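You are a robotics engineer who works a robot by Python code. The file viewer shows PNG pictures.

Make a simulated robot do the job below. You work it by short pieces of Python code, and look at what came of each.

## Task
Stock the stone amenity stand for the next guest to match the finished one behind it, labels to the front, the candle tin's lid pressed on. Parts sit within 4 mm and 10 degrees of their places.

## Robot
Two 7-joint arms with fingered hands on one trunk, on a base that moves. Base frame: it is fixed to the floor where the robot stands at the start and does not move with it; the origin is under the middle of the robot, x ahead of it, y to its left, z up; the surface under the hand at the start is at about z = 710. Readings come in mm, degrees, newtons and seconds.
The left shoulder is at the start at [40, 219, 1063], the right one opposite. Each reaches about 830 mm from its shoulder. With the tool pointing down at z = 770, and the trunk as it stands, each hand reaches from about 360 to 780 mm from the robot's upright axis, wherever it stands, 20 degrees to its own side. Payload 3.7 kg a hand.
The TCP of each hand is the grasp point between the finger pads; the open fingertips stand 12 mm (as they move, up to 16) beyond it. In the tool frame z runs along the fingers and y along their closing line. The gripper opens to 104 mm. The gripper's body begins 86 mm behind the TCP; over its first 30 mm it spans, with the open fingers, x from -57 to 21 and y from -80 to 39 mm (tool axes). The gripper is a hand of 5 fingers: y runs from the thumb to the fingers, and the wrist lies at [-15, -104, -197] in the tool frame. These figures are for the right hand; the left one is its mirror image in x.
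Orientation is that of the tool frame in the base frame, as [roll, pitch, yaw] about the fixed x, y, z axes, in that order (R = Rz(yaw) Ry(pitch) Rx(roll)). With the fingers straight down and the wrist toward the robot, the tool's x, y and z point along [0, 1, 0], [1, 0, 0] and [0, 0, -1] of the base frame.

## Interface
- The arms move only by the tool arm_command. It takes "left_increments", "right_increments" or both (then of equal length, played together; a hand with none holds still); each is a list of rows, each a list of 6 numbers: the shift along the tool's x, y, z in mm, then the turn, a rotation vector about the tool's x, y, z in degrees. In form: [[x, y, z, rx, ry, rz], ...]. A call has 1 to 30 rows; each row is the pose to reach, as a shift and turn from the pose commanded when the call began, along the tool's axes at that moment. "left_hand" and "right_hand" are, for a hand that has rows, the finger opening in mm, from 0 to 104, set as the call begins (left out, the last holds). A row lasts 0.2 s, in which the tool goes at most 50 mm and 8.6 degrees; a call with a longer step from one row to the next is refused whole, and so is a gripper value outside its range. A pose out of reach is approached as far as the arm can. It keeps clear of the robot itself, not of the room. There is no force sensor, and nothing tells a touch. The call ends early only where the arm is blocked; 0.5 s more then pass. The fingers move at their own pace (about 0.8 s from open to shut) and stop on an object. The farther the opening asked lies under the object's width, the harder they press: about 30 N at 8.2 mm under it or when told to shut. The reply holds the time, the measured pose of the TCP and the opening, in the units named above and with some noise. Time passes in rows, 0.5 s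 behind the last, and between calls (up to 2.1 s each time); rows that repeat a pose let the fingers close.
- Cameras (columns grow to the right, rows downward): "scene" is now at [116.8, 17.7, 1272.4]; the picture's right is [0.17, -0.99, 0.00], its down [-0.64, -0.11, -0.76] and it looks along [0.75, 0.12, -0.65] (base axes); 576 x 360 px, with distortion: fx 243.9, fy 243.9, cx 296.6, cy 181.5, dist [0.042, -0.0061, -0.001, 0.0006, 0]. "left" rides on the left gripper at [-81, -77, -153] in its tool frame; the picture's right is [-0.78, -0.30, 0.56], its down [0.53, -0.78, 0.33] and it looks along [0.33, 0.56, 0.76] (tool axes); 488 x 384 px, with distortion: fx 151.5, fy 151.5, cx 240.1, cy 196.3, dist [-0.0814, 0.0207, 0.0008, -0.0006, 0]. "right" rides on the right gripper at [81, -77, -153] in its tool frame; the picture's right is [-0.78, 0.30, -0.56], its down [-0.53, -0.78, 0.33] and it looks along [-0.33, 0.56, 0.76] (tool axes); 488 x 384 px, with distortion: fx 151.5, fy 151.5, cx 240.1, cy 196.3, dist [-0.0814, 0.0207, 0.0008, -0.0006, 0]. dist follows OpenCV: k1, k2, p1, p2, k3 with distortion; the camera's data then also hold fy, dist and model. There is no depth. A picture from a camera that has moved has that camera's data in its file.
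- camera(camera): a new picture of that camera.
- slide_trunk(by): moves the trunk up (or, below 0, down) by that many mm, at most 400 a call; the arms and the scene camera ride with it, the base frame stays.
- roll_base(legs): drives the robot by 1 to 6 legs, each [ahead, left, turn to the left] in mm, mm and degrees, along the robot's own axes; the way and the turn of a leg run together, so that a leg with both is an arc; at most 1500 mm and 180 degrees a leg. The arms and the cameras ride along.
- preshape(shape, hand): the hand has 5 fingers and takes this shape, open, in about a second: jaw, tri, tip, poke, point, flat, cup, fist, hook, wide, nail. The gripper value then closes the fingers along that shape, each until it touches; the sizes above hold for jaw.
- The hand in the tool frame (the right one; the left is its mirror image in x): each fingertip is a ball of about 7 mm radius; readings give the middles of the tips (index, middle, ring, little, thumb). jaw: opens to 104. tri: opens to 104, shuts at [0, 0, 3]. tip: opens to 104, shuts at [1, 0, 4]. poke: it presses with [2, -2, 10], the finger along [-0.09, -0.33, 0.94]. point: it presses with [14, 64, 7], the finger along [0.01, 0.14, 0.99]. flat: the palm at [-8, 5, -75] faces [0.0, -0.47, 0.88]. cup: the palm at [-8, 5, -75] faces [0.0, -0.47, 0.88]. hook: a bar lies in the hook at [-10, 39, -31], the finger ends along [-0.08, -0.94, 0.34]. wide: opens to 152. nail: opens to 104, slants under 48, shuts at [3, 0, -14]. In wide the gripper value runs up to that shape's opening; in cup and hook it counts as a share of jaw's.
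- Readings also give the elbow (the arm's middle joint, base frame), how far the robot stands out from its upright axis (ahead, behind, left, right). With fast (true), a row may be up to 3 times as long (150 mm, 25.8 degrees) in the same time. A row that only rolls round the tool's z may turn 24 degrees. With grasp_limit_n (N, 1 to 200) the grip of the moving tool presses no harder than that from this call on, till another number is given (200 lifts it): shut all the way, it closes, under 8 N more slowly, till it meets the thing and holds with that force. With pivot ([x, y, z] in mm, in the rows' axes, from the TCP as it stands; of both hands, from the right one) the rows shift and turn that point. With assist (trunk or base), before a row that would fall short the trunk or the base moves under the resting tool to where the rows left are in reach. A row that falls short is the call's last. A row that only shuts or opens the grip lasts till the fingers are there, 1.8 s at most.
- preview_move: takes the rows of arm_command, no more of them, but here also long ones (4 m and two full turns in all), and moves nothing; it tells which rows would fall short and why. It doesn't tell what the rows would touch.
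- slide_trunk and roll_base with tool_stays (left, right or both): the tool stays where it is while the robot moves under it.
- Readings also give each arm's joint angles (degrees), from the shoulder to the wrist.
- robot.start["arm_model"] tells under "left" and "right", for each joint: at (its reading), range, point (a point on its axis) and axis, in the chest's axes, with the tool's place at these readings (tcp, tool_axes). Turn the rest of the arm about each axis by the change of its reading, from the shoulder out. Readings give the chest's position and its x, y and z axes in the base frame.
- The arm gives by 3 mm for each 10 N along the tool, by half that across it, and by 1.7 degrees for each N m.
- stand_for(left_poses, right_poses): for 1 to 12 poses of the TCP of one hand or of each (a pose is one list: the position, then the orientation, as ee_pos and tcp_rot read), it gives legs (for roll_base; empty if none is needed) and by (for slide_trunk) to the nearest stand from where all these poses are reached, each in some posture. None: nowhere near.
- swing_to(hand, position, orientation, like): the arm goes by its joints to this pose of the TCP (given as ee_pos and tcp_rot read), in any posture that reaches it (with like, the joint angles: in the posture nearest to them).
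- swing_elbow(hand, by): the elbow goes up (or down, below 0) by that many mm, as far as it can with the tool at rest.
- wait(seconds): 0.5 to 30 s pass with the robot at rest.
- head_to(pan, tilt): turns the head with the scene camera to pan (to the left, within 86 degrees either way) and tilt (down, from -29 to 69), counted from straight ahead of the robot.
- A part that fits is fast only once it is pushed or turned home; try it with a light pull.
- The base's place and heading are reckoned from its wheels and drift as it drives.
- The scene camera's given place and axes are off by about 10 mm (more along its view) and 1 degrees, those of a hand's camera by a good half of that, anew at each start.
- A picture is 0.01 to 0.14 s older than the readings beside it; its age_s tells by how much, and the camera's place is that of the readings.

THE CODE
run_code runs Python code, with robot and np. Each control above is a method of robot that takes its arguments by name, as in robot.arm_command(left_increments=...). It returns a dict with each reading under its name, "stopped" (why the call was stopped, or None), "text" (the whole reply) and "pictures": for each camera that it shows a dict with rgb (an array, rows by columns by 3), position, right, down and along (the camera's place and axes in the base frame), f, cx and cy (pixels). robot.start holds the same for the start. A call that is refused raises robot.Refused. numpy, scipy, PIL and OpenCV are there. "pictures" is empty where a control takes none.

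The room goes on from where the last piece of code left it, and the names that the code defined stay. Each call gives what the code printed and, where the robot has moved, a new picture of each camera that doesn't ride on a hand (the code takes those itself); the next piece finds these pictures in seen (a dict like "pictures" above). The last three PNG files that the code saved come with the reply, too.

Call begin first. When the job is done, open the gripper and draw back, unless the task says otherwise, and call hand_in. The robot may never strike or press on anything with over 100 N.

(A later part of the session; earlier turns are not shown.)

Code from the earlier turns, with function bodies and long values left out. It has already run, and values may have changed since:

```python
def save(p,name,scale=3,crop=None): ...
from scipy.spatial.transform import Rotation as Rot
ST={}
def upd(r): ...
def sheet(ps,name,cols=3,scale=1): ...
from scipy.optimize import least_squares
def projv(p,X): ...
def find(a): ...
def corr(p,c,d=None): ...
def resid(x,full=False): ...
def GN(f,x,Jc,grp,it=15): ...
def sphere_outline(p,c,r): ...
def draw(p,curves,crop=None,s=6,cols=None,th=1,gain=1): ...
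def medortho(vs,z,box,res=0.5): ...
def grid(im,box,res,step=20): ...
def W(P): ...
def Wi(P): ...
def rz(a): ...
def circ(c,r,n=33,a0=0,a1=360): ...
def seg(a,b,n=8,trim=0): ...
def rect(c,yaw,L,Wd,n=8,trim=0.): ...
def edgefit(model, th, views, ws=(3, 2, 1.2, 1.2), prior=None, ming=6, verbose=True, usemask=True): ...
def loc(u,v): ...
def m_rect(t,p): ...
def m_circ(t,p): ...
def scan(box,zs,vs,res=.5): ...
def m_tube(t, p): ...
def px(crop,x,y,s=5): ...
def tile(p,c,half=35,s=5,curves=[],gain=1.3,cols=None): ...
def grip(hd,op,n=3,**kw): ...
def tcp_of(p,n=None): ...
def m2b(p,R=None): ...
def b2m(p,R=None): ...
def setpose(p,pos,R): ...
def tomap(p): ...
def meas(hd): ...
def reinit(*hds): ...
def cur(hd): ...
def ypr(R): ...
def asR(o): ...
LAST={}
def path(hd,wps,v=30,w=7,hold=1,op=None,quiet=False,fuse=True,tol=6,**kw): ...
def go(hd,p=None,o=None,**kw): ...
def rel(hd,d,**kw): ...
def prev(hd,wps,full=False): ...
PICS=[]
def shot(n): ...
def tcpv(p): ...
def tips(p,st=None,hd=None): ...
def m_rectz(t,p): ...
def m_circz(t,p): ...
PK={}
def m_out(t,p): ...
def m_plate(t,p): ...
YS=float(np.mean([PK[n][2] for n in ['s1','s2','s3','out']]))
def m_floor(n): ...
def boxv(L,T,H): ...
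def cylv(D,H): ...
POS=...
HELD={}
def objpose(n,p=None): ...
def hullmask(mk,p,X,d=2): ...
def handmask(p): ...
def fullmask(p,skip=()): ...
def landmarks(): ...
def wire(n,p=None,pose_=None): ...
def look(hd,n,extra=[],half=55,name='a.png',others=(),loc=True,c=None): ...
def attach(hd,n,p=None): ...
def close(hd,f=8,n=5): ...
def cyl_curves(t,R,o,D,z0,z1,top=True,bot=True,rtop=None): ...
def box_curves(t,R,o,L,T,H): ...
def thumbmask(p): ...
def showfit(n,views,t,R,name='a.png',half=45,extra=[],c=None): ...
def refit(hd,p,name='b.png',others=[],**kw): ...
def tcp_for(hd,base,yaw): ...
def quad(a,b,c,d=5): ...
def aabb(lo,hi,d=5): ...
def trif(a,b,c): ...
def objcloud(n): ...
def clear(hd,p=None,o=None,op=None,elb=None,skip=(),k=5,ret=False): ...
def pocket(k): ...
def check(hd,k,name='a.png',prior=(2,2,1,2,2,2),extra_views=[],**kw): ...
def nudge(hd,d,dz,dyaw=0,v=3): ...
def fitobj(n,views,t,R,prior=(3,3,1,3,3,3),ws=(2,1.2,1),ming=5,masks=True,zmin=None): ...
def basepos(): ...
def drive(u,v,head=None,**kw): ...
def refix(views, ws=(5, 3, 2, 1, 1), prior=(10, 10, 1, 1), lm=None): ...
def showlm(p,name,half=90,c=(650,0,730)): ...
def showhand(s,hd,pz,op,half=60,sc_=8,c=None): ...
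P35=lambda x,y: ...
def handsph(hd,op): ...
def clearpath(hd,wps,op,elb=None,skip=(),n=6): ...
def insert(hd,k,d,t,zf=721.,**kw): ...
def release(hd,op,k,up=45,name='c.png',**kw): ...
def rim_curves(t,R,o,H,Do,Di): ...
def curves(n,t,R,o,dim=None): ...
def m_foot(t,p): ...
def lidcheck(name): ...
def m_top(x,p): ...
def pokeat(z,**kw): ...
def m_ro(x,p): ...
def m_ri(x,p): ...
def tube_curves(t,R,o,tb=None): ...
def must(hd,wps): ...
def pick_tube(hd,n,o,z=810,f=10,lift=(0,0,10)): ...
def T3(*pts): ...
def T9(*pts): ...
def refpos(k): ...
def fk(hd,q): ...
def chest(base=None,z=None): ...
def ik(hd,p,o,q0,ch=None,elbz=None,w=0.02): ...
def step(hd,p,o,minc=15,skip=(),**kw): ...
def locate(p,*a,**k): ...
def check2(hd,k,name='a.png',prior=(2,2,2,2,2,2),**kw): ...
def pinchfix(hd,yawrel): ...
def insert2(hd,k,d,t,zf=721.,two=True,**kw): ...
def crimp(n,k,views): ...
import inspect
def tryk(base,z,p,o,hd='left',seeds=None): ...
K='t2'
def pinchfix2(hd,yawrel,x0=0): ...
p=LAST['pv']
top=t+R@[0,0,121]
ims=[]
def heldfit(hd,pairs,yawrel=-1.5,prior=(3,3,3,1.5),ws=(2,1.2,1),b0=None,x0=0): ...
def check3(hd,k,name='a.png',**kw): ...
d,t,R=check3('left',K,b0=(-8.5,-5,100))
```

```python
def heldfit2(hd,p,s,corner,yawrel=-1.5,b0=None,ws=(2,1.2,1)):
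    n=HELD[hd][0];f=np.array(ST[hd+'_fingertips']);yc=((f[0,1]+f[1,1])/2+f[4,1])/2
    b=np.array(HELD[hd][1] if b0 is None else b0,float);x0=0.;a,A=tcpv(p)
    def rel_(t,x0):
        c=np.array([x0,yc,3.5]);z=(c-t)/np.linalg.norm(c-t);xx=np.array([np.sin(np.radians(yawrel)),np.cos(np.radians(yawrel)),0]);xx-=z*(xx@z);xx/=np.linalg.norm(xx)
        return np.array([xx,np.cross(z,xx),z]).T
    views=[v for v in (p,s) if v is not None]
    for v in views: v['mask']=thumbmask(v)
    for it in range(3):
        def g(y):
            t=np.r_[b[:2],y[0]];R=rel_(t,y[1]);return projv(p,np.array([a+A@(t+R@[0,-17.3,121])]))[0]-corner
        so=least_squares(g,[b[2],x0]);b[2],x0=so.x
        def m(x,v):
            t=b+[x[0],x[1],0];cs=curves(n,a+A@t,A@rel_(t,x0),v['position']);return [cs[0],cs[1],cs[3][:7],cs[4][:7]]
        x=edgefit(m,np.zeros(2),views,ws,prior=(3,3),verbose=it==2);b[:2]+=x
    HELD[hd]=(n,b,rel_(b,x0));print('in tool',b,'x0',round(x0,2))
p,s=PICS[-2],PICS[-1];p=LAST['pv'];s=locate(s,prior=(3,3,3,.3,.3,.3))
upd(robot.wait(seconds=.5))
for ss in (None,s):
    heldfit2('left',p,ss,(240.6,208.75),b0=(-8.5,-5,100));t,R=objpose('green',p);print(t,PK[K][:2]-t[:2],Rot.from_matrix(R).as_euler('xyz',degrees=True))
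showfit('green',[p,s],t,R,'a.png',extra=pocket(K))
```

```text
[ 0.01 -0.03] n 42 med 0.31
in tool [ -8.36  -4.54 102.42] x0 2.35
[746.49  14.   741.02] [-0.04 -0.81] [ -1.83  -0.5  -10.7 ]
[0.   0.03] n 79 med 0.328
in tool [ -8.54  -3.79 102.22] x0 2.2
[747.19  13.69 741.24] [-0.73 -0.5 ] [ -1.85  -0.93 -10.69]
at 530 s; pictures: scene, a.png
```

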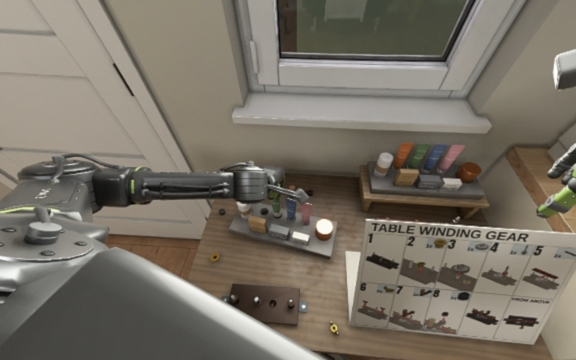

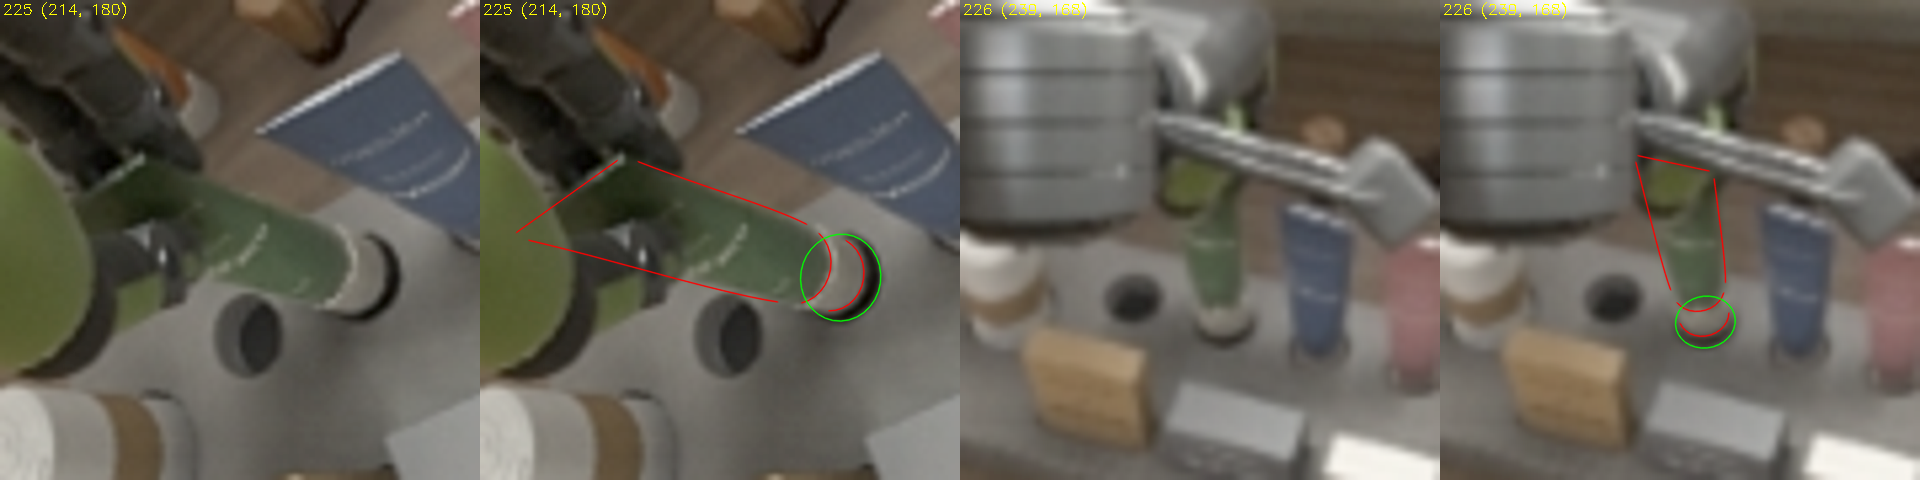

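```python
HELD['left']=('green',np.array([-8.9,-4.6,101.]),HELD['left'][2])
ims=[]
for dz in (-4,-5):
    nudge('left',(0.2,-0.2),dz)
    p=locate(shot('left'));t,R=objpose('green',p);print(t,PK[K][:2]-t[:2],ST['left_opening'])
    c=np.array([*PK[K][:2],745]);ims+=[tile(p,c,20,12,[],1.4),tile(p,c,20,12,curves('green',t,R,p['position'])+pocket(K),1.4)]
sheet(ims,'a.png',4)
showfit('green',[p,shot('scene')],t,R,'b.png',extra=pocket(K))
```

```text
left at [746.58  15.38 840.24] [-9.    2.76  4.36] err [-0.29  0.1   0.61] 0.16 open 6.9 elb [ 556.  311. 1084.]
[746.25  13.41 738.45] [ 0.2  -0.22] 6.9
left at [746.25  14.61 836.2 ] [-9.04  2.85  4.29] err [-0.82 -0.47  1.57] 0.23 open 6.9 elb [ 558.  311. 1086.]
[746.76  13.59 734.14] [-0.31 -0.4 ] 6.9
at 532 s; pictures: scene, a.png, b.png
```

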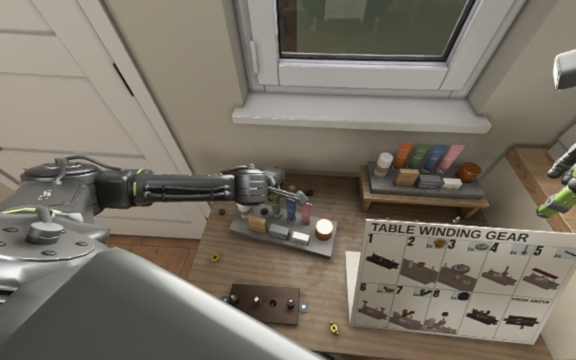

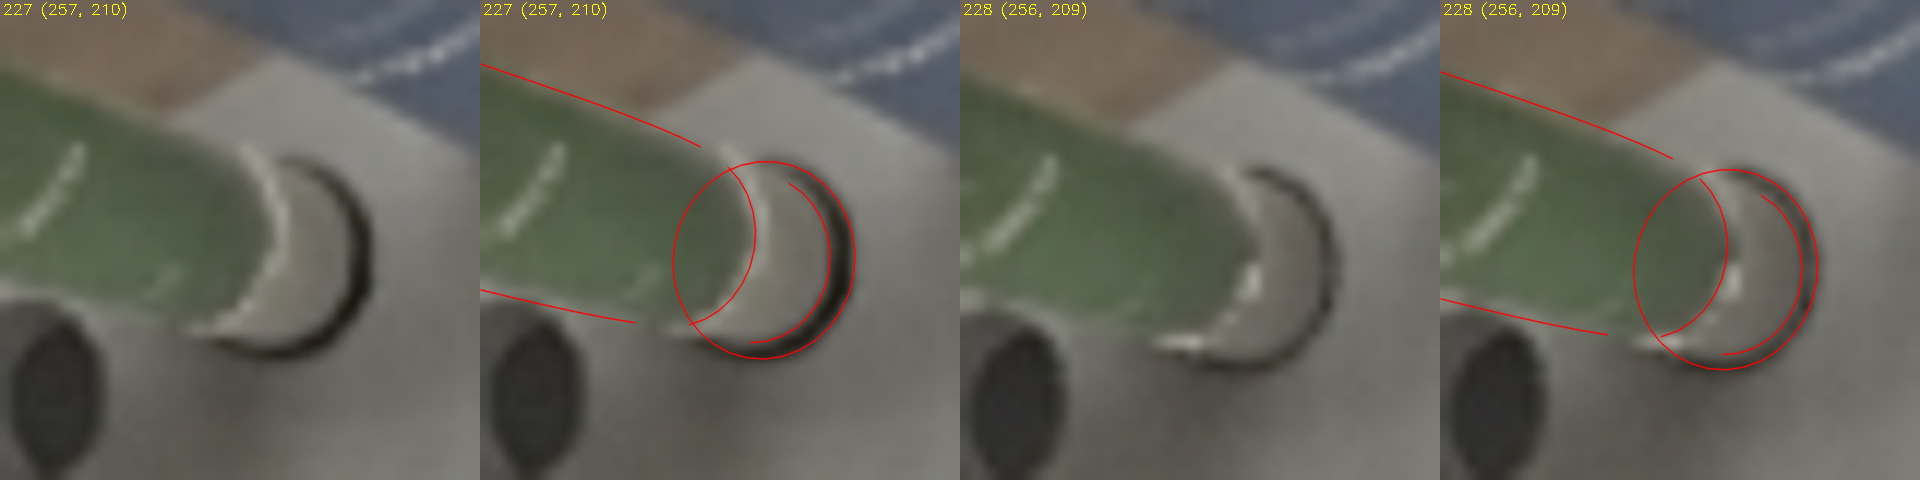

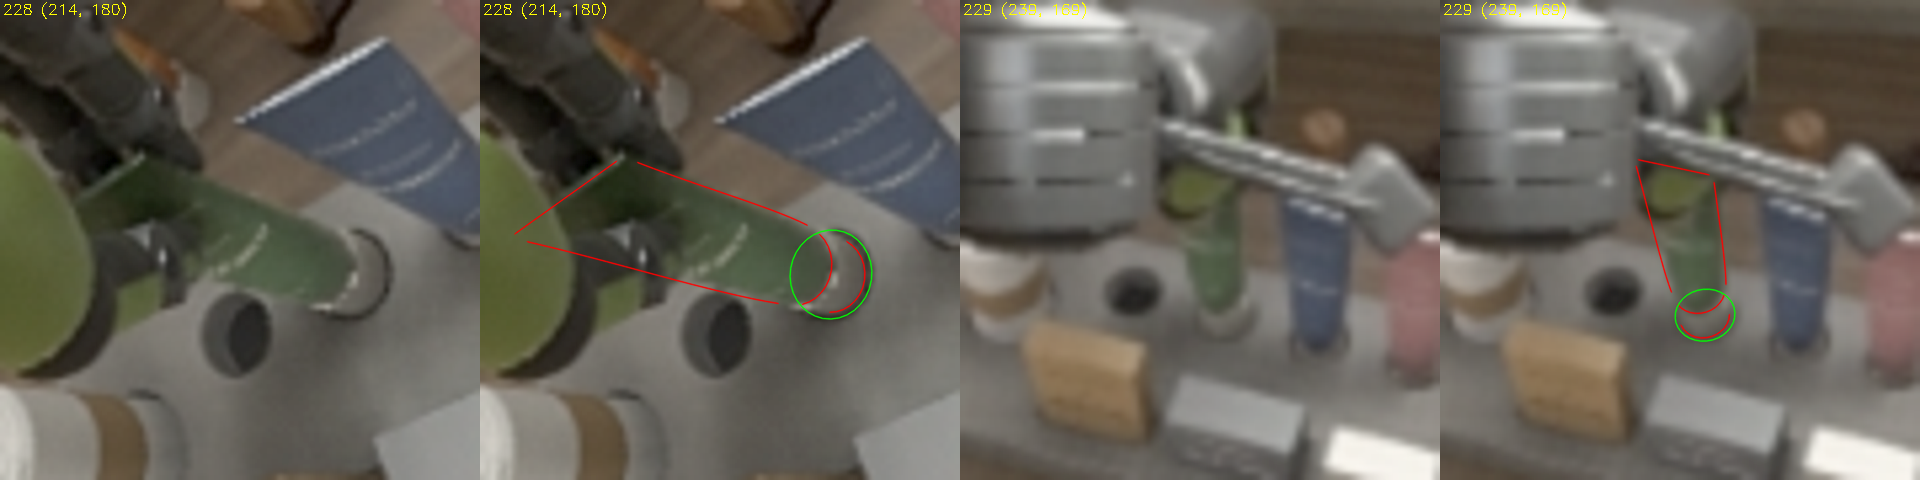

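```python
ims=[]
for k in (0,1):
    nudge('left',(0,-0.3),-6 if k==0 else 721.3-t[2])
    p=locate(shot('left'));t,R=objpose('green',p);print(t,PK[K][:2]-t[:2],ST['left_opening'])
    c=np.array([*PK[K][:2],745]);ims+=[tile(p,c,20,12,[],1.4),tile(p,c,20,12,curves('green',t,R,p['position'])+pocket(K),1.4)]
    if LAST['e'][2]>3: print('caught?');break
sheet(ims,'a.png',4)
showfit('green',[p,shot('scene')],t,R,'b.png',extra=pocket(K))
```

```text
left at [745.59  14.32 828.9 ] [-9.01  2.8   4.32] err [-1.48 -0.46  0.26] 0.19 open 6.5 elb [ 557.  311. 1083.]
[747.01  13.22 727.44] [-0.56 -0.03] 6.5
left at [746.34  13.92 823.51] [-9.05  2.88  4.32] err [-0.73 -0.56  1.01] 0.22 open 6.6 elb [ 557.  309. 1080.]
[747.1   12.72 722.41] [-0.65  0.48] 6.6
at 534 s; pictures: scene, a.png, b.png
```

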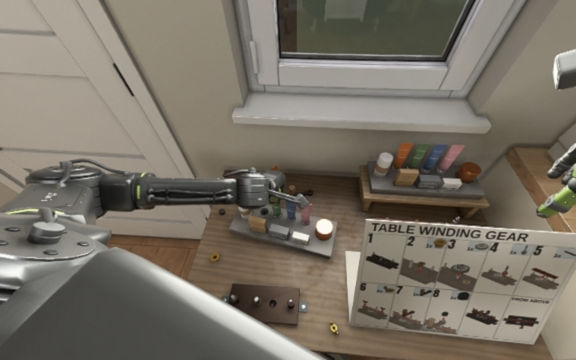

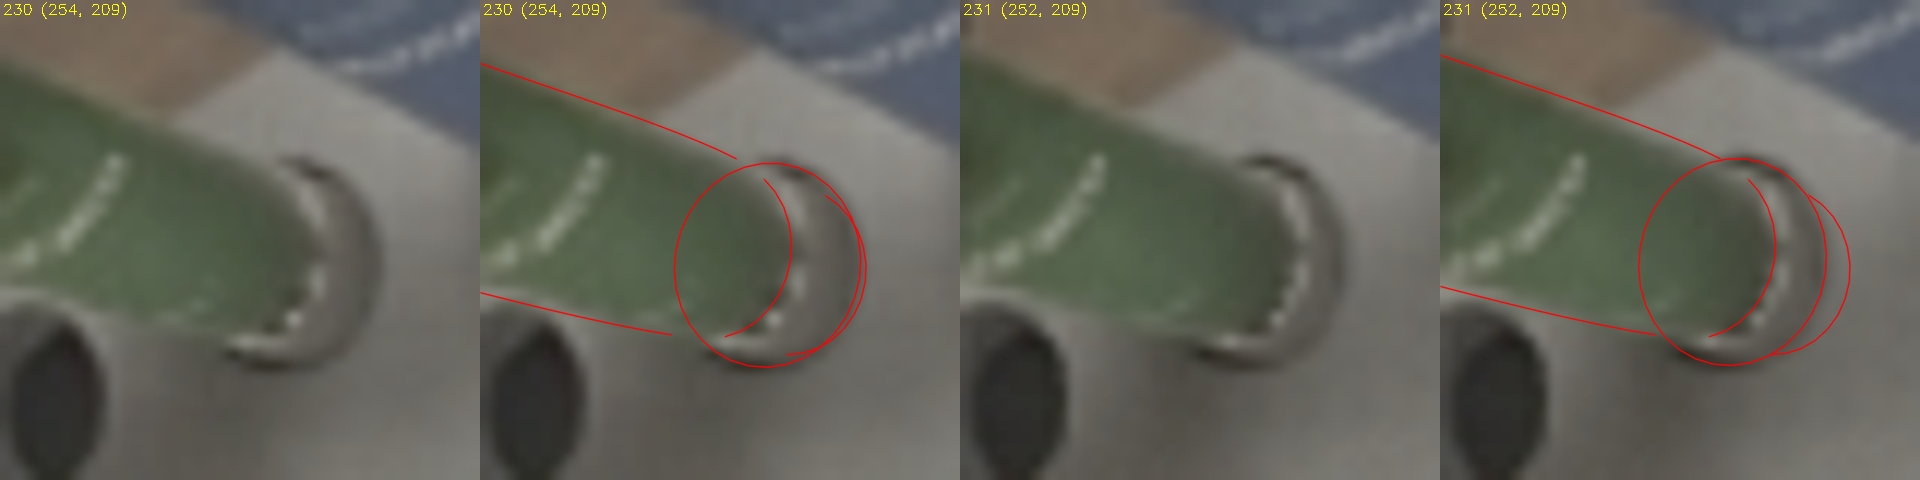

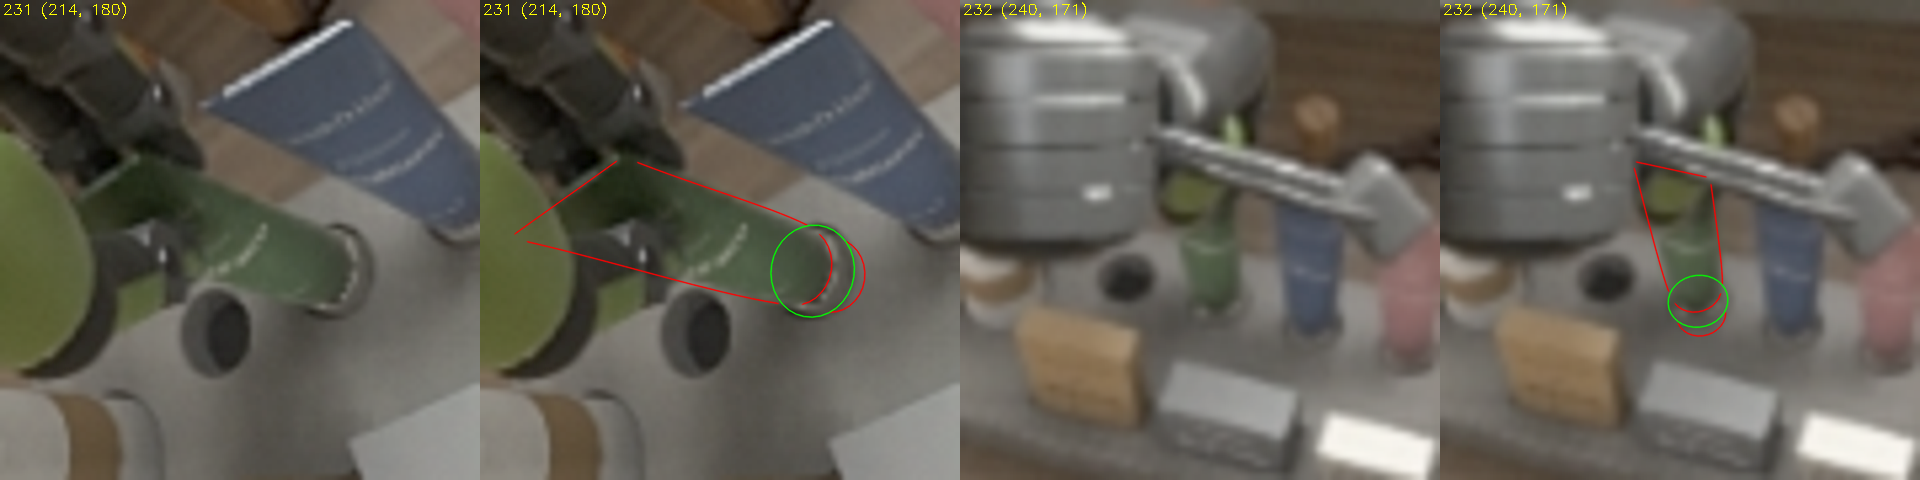

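```python
grip('left',12,2)
grip('left',24,3);HELD.pop('left')
POS['green']=(np.array([*PK[K][:2],721]),rz(YS))
p1=locate(shot('left'))
rel('left',(0,2,45),v=8,fuse=False);p2=locate(shot('left'))
rel('left',(-15,20,25),v=12,fuse=False);p3=locate(shot('left'))
cg=crimp('green','t2',[p2,p3]);cb=crimp('blue','t3',[p1,p2,p3]);cp=crimp('pink','t4',[p1,p2,p3])
c=np.array([742,-10,810]);sheet([tile(v,c,55,4.3,[],1.4) for v in (p1,p2,p3)],'a.png',3)
save(p3,'b.png',2.5)
```

```text
left at [747.97  16.4  867.18] [-9.09  2.82  4.32] err [ 0.9  -0.08 -0.32] 0.2 open 22.2 elb [ 557.  316. 1100.]
left at [732.53  36.24 891.46] [-9.05  2.74  4.34] err [ 0.46 -0.24 -1.04] 0.18 open 22.2 elb [ 549.  339. 1123.]
green off [1.86 1.25] z 716.1 yaw err -1.1
blue off [1.1  0.34] z 718.1 yaw err -4.9
pink off [ 1.9  -0.13] z 719.3 yaw err 1.1
at 540 s; pictures: scene, a.png, b.png
```

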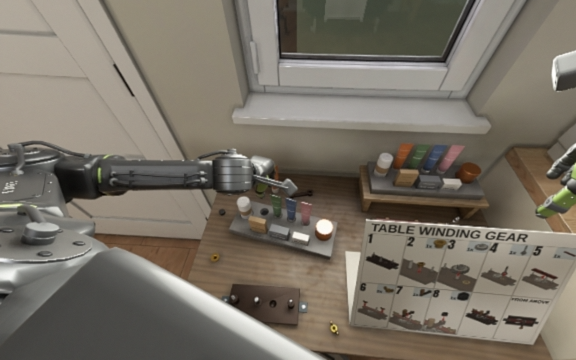

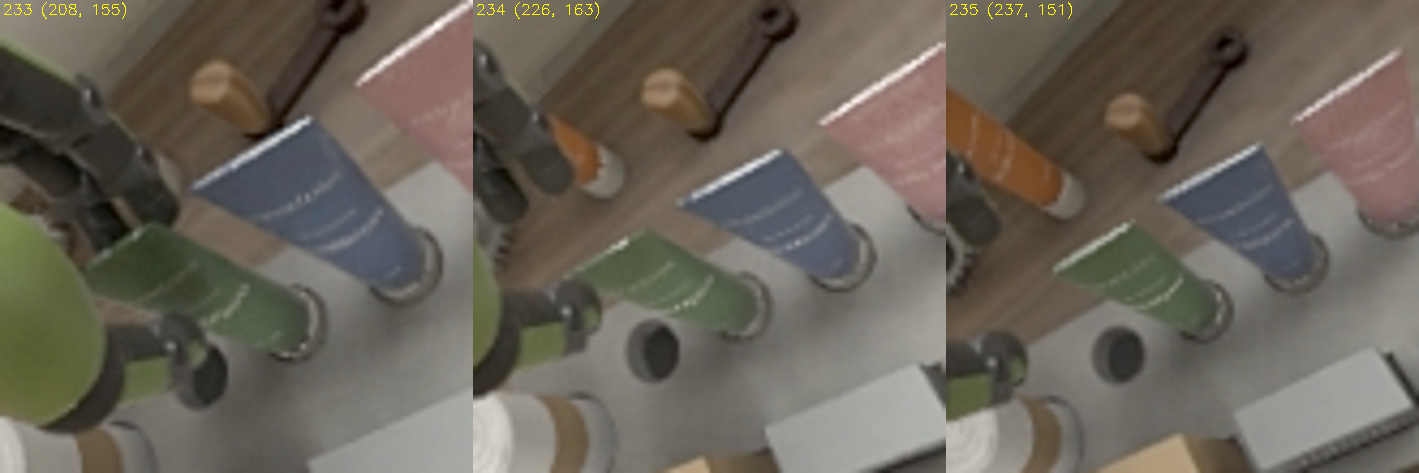

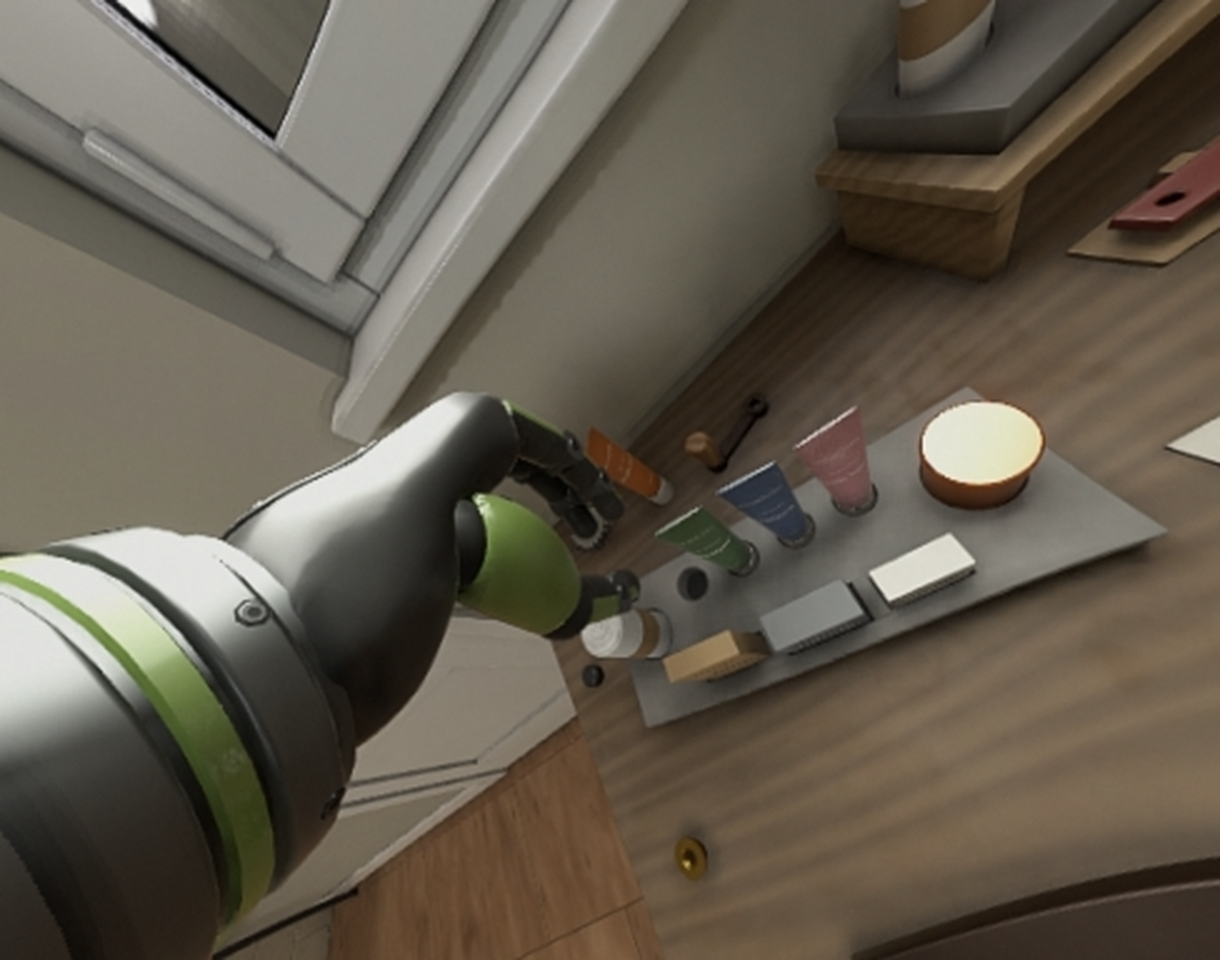

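```python
for n_,k_,y_ in (('green','t2',YS-1),('blue','t3',YS-4.8),('pink','t4',YS+1.5)): POS[n_]=(np.array([*PK[k_][:2],721.]),rz(y_))
c,C=cur('left')
for side in (0,-5,-8):
    oO=(49,0,side)
    wpsO=[((770,40,895),(20,0,side/2)),((800,40,885),oO),((835,39,852),oO),((860,39,846),oO),((860,39,811),oO)]
    clearpath('left',[(c,C)]+wpsO,28,skip=('orange',))
    must('left',wpsO)
```

```text
[(31, 'sill', 'cam', (860, 39, 825)), (40, 'green', 'tip', (732, 36, 892)), (49, 'wall', 'finger', (860, 39, 846)), (55, 'blue', 'tip', (732, 36, 892)), (59, 'crank', 'tip', (860, 39, 811))]
every row is in reach
[(36, 'sill', 'palm', (860, 39, 846)), (40, 'green', 'tip', (732, 36, 892)), (52, 'wall', 'finger', (860, 39, 846)), (55, 'blue', 'tip', (732, 36, 892)), (59, 'crank', 'tip', (860, 39, 811))]
every row is in reach
[(39, 'sill', 'palm', (860, 39, 846)), (40, 'green', 'tip', (732, 36, 892)), (53, 'wall', 'finger', (860, 39, 846)), (55, 'blue', 'tip', (732, 36, 892)), (59, 'crank', 'tip', (860, 39, 811))]
every row is in reach
at 540 s; pictures: scene
```

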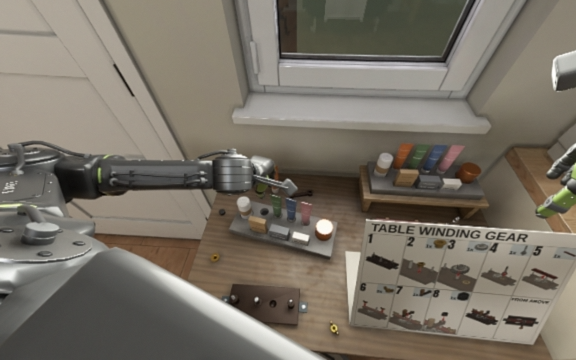

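```python
oO=(49,0,-3)
path('left',[((770,40,895),(20,0,0)),((800,40,885),oO)],v=15,w=6,op=28,hold=2)
p0=locate(shot('left'));clear('left')
step('left',(835,39,854),oO,skip=('orange',),v=10)
p1=locate(shot('left'))
step('left',(859,39,848),oO,skip=('orange',),v=8)
p2=locate(shot('left'));s=shot('scene')
t,R=fitobj('orange',[p1,p2],*POS['orange'],prior=(3,3,.3,.2,.2,5));print(t,Rot.from_matrix(R).as_euler('xyz',degrees=True))
a,A=tcpv(p2);print(a,A.T@(t+[0,0,100]-a))
showfit('orange',[p1,p2],t,R,'a.png',half=55);save(p2,'b.png',2.5)
```

```text
left at [799.69  40.43 885.06] [48.96  0.28 -2.98] err [-0.31  0.43  0.06] 0.28 open 25.6 elb [ 592.  246. 1065.]
clear [(48, 'green', 'tip'), (50, 'orange', 'tip'), (65, 'blue', 'tip'), (80, 'sill', 'finger'), (91, 'towel', 'tip')]
every row is in reach
left at [835.67  38.05 854.14] [48.82  0.12 -3.02] err [ 0.67 -0.95  0.14] 0.21 open 25.6 elb [ 595.  230. 1056.]
clear [(53, 'sill', 'finger'), (64, 'green', 'thumb'), (76, 'wall', 'finger'), (77, 'blue', 'thumb')]
[41.6, 41.0, -55.7, 95.6, 19.5, -101.8, 108.6]
every row is in reach
left at [857.95  40.3  847.59] [48.88  0.08 -2.98] err [-1.05  1.3  -0.41] 0.14 open 25.6 elb [ 605.  221. 1055.]
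clear [(35, 'sill', 'palm'), (52, 'wall', 'finger'), (84, 'green', 'thumb'), (90, 'crank', 'tip')]
[43.1, 39.4, -55.5, 89.6, 19.2, -98.3, 106.1]
[-0.04  0.27  0.02 -0.4  -0.23 -0.68] n 136 med 0.126
[860.83  38.48 710.43] [-0.43  0.15 48.61]
[857.79  40.11 847.41] [-1.41  0.73 37.11]
at 545 s; pictures: scene, a.png, b.png
```

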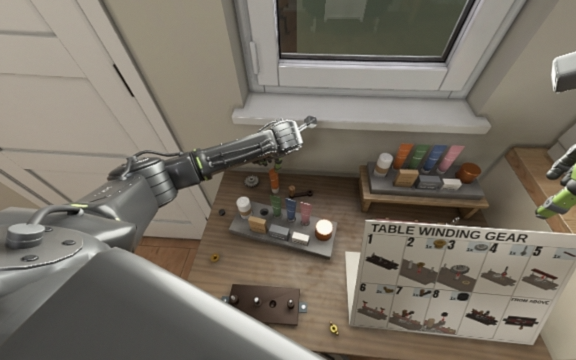

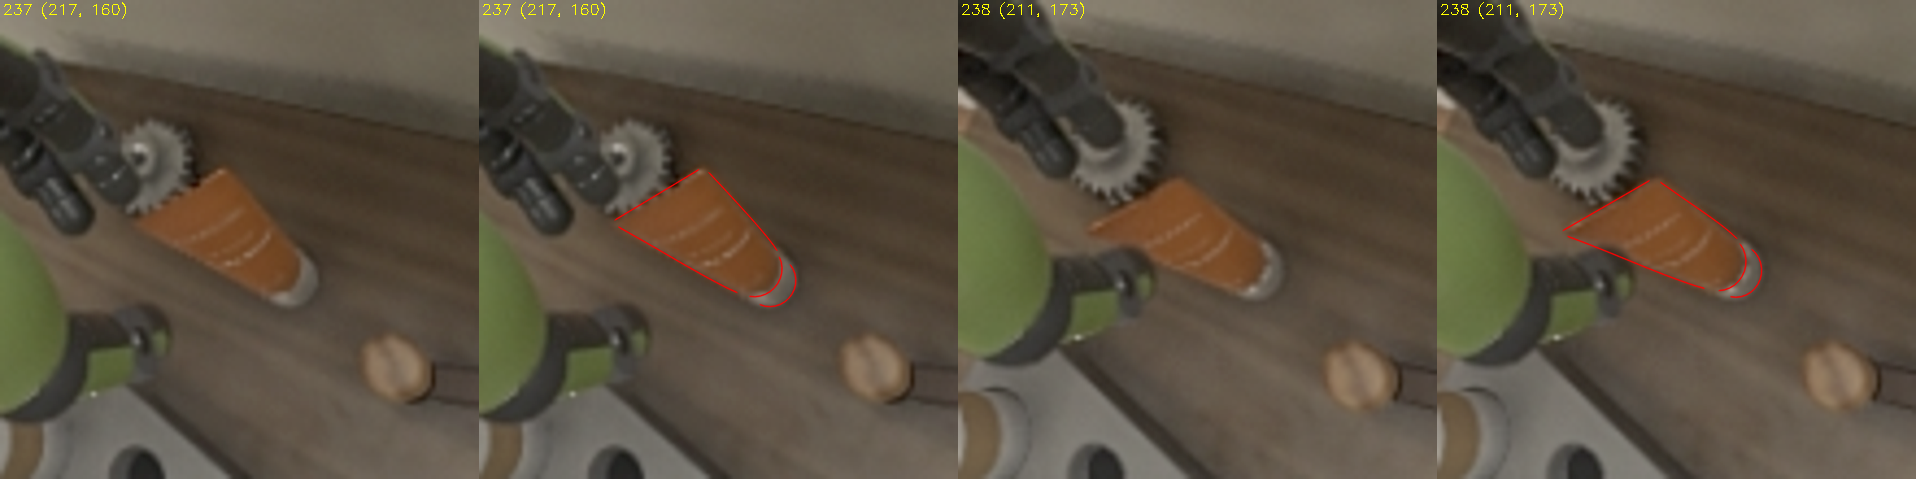

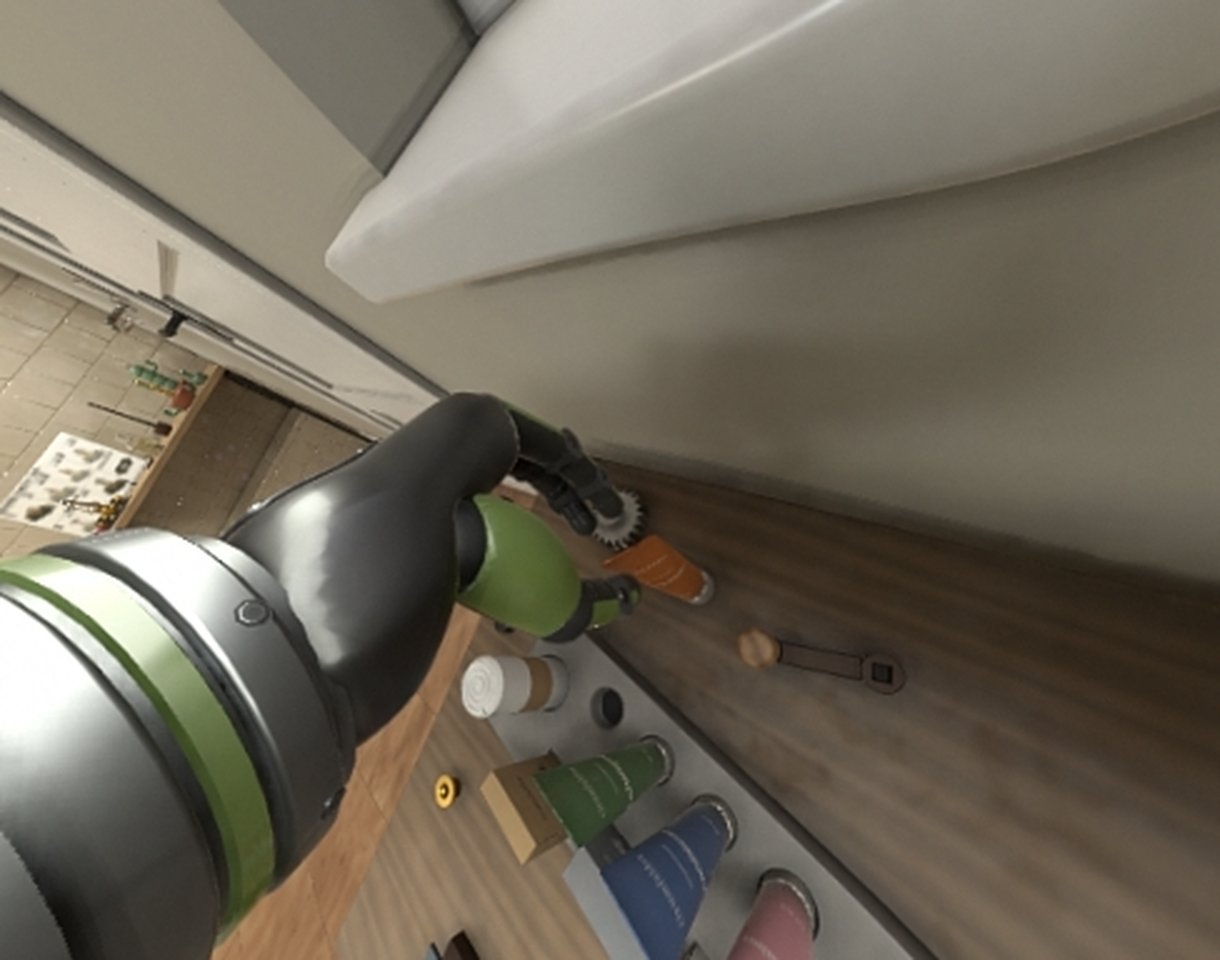

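```python
POS['orange']=(t,R)
pick_tube('left','orange',(48.8,0,-3),z=810,f=10,lift=(-2,0,10));clear('left')
```

```text
left at [861.4   39.71 817.34] [48.94  0.14 -3.  ] err [ 0.57  1.22 -0.66] 0.2 open 25.6 elb [ 597.  211. 1048.]
[ 0.45  1.4   0.11 -1.42  0.65  2.23] n 54 med 0.091
tube-tcp [0.5  1.54]
left at [860.8   39.54 809.33] [48.83  0.15 -2.98] err [-0.57 -0.48 -0.51] 0.12 open 25.6 elb [ 599.  212. 1044.]
[ 0.85 -1.53 -0.04  0.86  0.32 -5.23] n 56 med 0.113
open 7.0 [[-9.2, 11.1, 3.9], [8.7, 10.5, 4.7], [0.9, -10.0, 3.2]]
[ 0.9   0.73 -0.    0.67  1.32  0.97] n 57 med 0.134
obj base [859.28  39.29 710.56] tilt/yaw [ 1.38  1.66 46.63] in tool [ 6.03 -1.87 98.94]
left at [859.61  39.56 819.29] [48.86  0.15 -3.06] err [ 0.24 -0.46 -0.55] 0.14 open 7.7 elb [ 601.  214. 1050.]
[-0.31  0.08 -0.16  0.03  0.08  1.53] n 57 med 0.12
obj base [856.92  38.86 719.91] tilt/yaw [ 1.43  1.77 48.18] in tool [ 6.37 -2.11 99.08]
7.7 [[-7.6, 10.1, 3.7], [8.7, 10.5, 4.7], [24.7, -4.6, -64.9], [37.5, -6.2, -71.1], [0.9, -10.0, 3.2]]
clear [(39, 'sill', 'cam'), (55, 'wall', 'finger'), (72, 'crank', 'tip'), (80, 'green', 'curl'), (83, 'towel', 'curl')]
at 552 s; pictures: scene, b.png, a.png
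```

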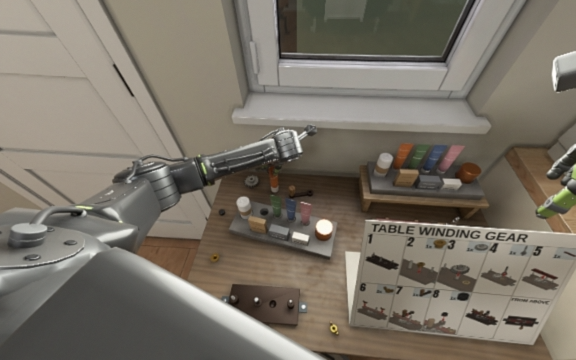

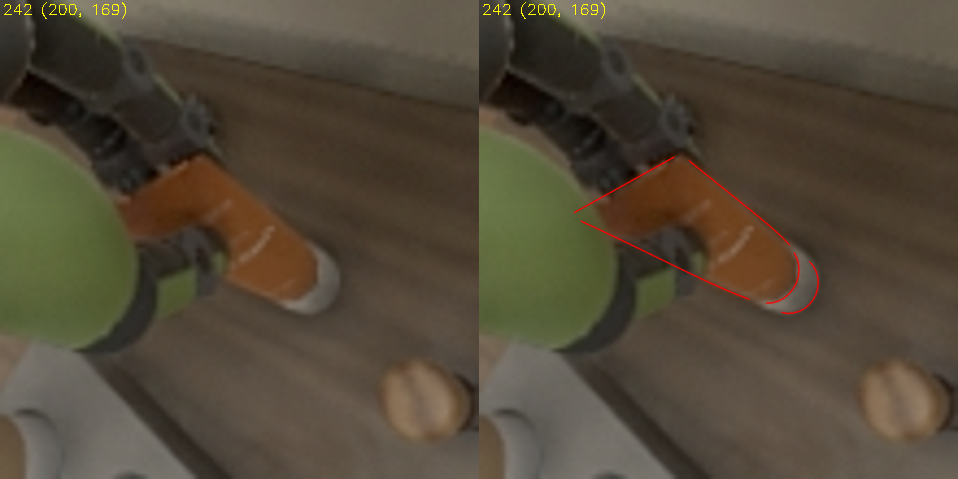

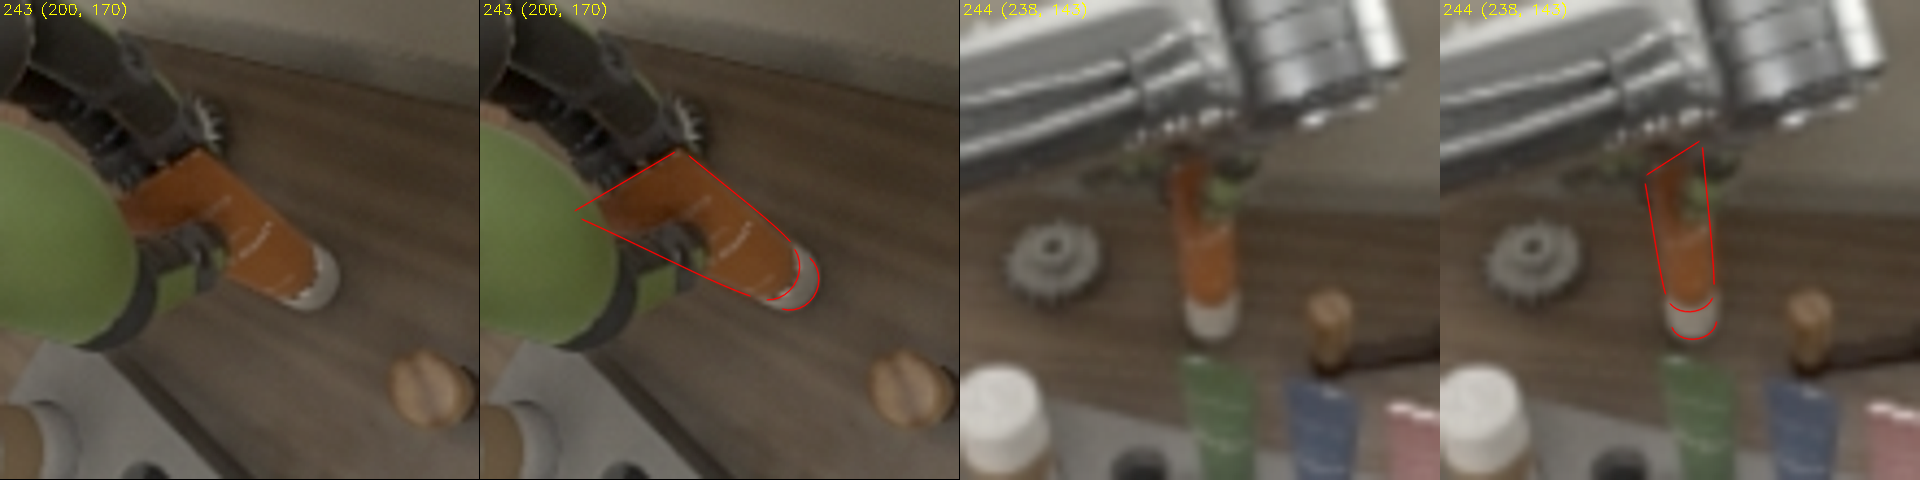

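```python
K='t1'
pinchfix2('left',-1,x0=0.5)
pT,AT=tcp_for('left',(*PK[K][:2],785),YS);print(pT,ypr(AT))
c,C=cur('left')
wps=[((835,46,845),C),((815,55,888),C),((800,60,888),AT),(pT+[0,2,0],AT)]
must('left',wps+[(pT-[0,0,64],AT)])
clearpath('left',[(c,C)]+wps+[(pT-[0,0,64],AT)],8)
path('left',wps[:2],v=10,w=5)
path('left',wps[2:],v=10,w=5,hold=2)
d,t,R=check('left',K,extra_views=['scene']);print(ST['left_joint angles'])
```

```text
[754.78  58.11 884.31] [-9.83  1.35 -3.51]
every row is in reach
[(16, 'green', 'tip', (754, 58, 845)), (29, 'towel', 'tip', (754, 58, 820)), (39, 'sill', 'cam', (859, 40, 819)), (42, 'tan', 'tip', (754, 58, 820)), (55, 'wall', 'finger', (859, 40, 819))]
left at [814.01  54.63 888.72] [48.83  0.13 -2.97] err [-0.99 -0.37  0.72] 0.1 open 6.8 elb [ 590.  254. 1064.]
left at [754.83  59.11 885.  ] [-9.64  1.34 -3.84] err [ 0.05 -1.    0.69] 0.38 open 6.7 elb [ 530.  364. 1148.]
[ 0.94 -1.71 -0.41  0.    1.44 -0.32] n 55 med 0.141
obj base [754.31  57.23 785.13] tilt/yaw [ -0.63   1.39 -10.75] in tool [ 4.51 -3.16 99.56]
to pocket [0.74 1.12] yaw err -0.006254644770560702 base z 785.130292864944 open 6.7
[32.8, 73.4, -59.1, 123.7, 27.7, -58.6, 74.5]
at 558 s; pictures: scene, a.png
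```

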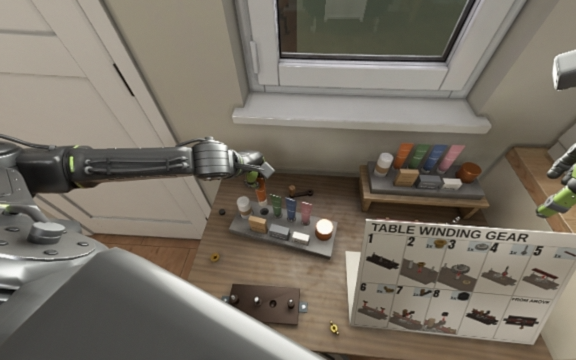

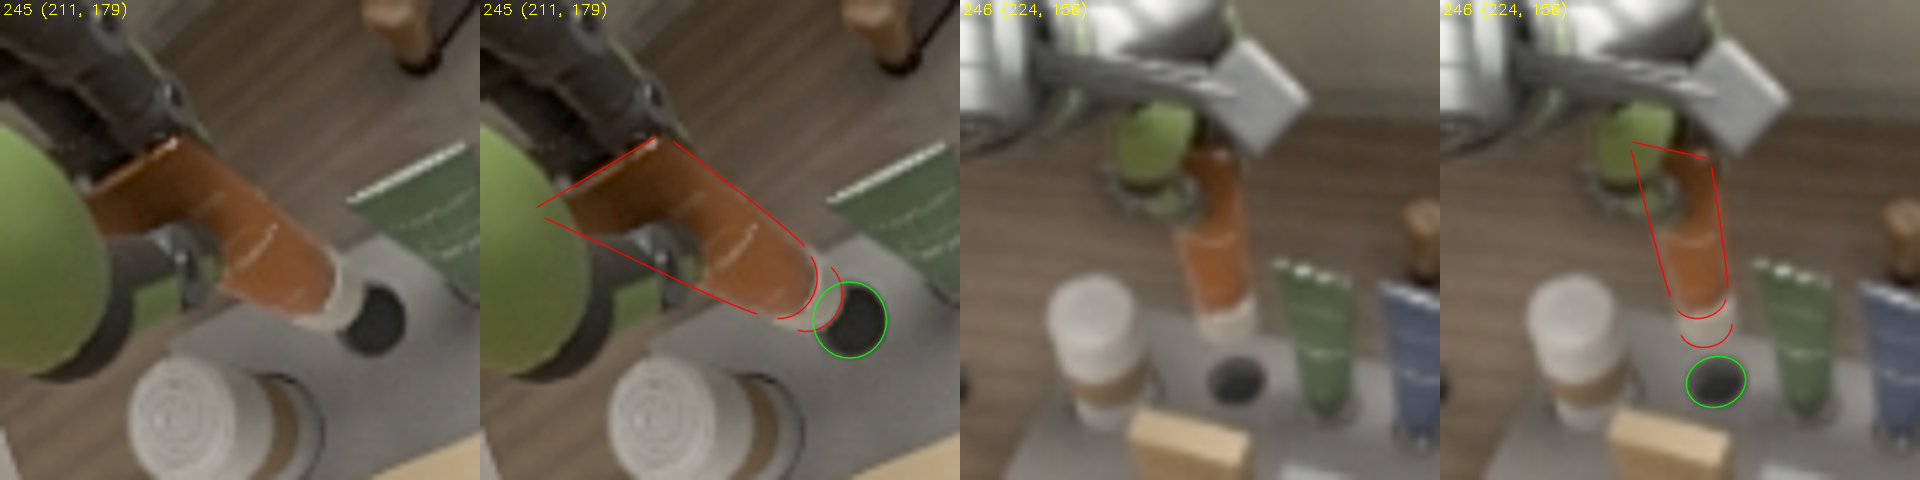

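```python
nudge('left',d*.6,742.5-t[2],v=6)
d,t,R=check('left',K,extra_views=['scene'],prior=(1.5,1.5,.5,1,1,1))
p=LAST['pv'];c=np.array([*PK[K][:2],745]);top=t+R@[0,0,121]
sheet([tile(p,c,20,12,[],1.4),tile(p,c,20,12,curves('orange',t,R,p['position'])+pocket(K),1.4),tile(p,top,20,12,[],1.6),tile(p,top,20,12,curves('orange',t,R,p['position']),1.6)],'b.png',4)
```

```text
left at [753.49  60.4  841.43] [-9.64  1.21 -3.85] err [-1.75 -0.13 -0.42] 0.32 open 7.2 elb [ 530.  358. 1132.]
[ 0.17  1.78 -0.06 -1.43 -0.06 -0.49] n 55 med 0.129
obj base [753.05  58.09 742.05] tilt/yaw [ -1.99   1.19 -11.29] in tool [ 4.11 -2.84 99.62]
to pocket [2.   0.26] yaw err -0.544306072518113 base z 742.046041385418 open 7.2
at 560 s; pictures: scene, a.png, b.png
```

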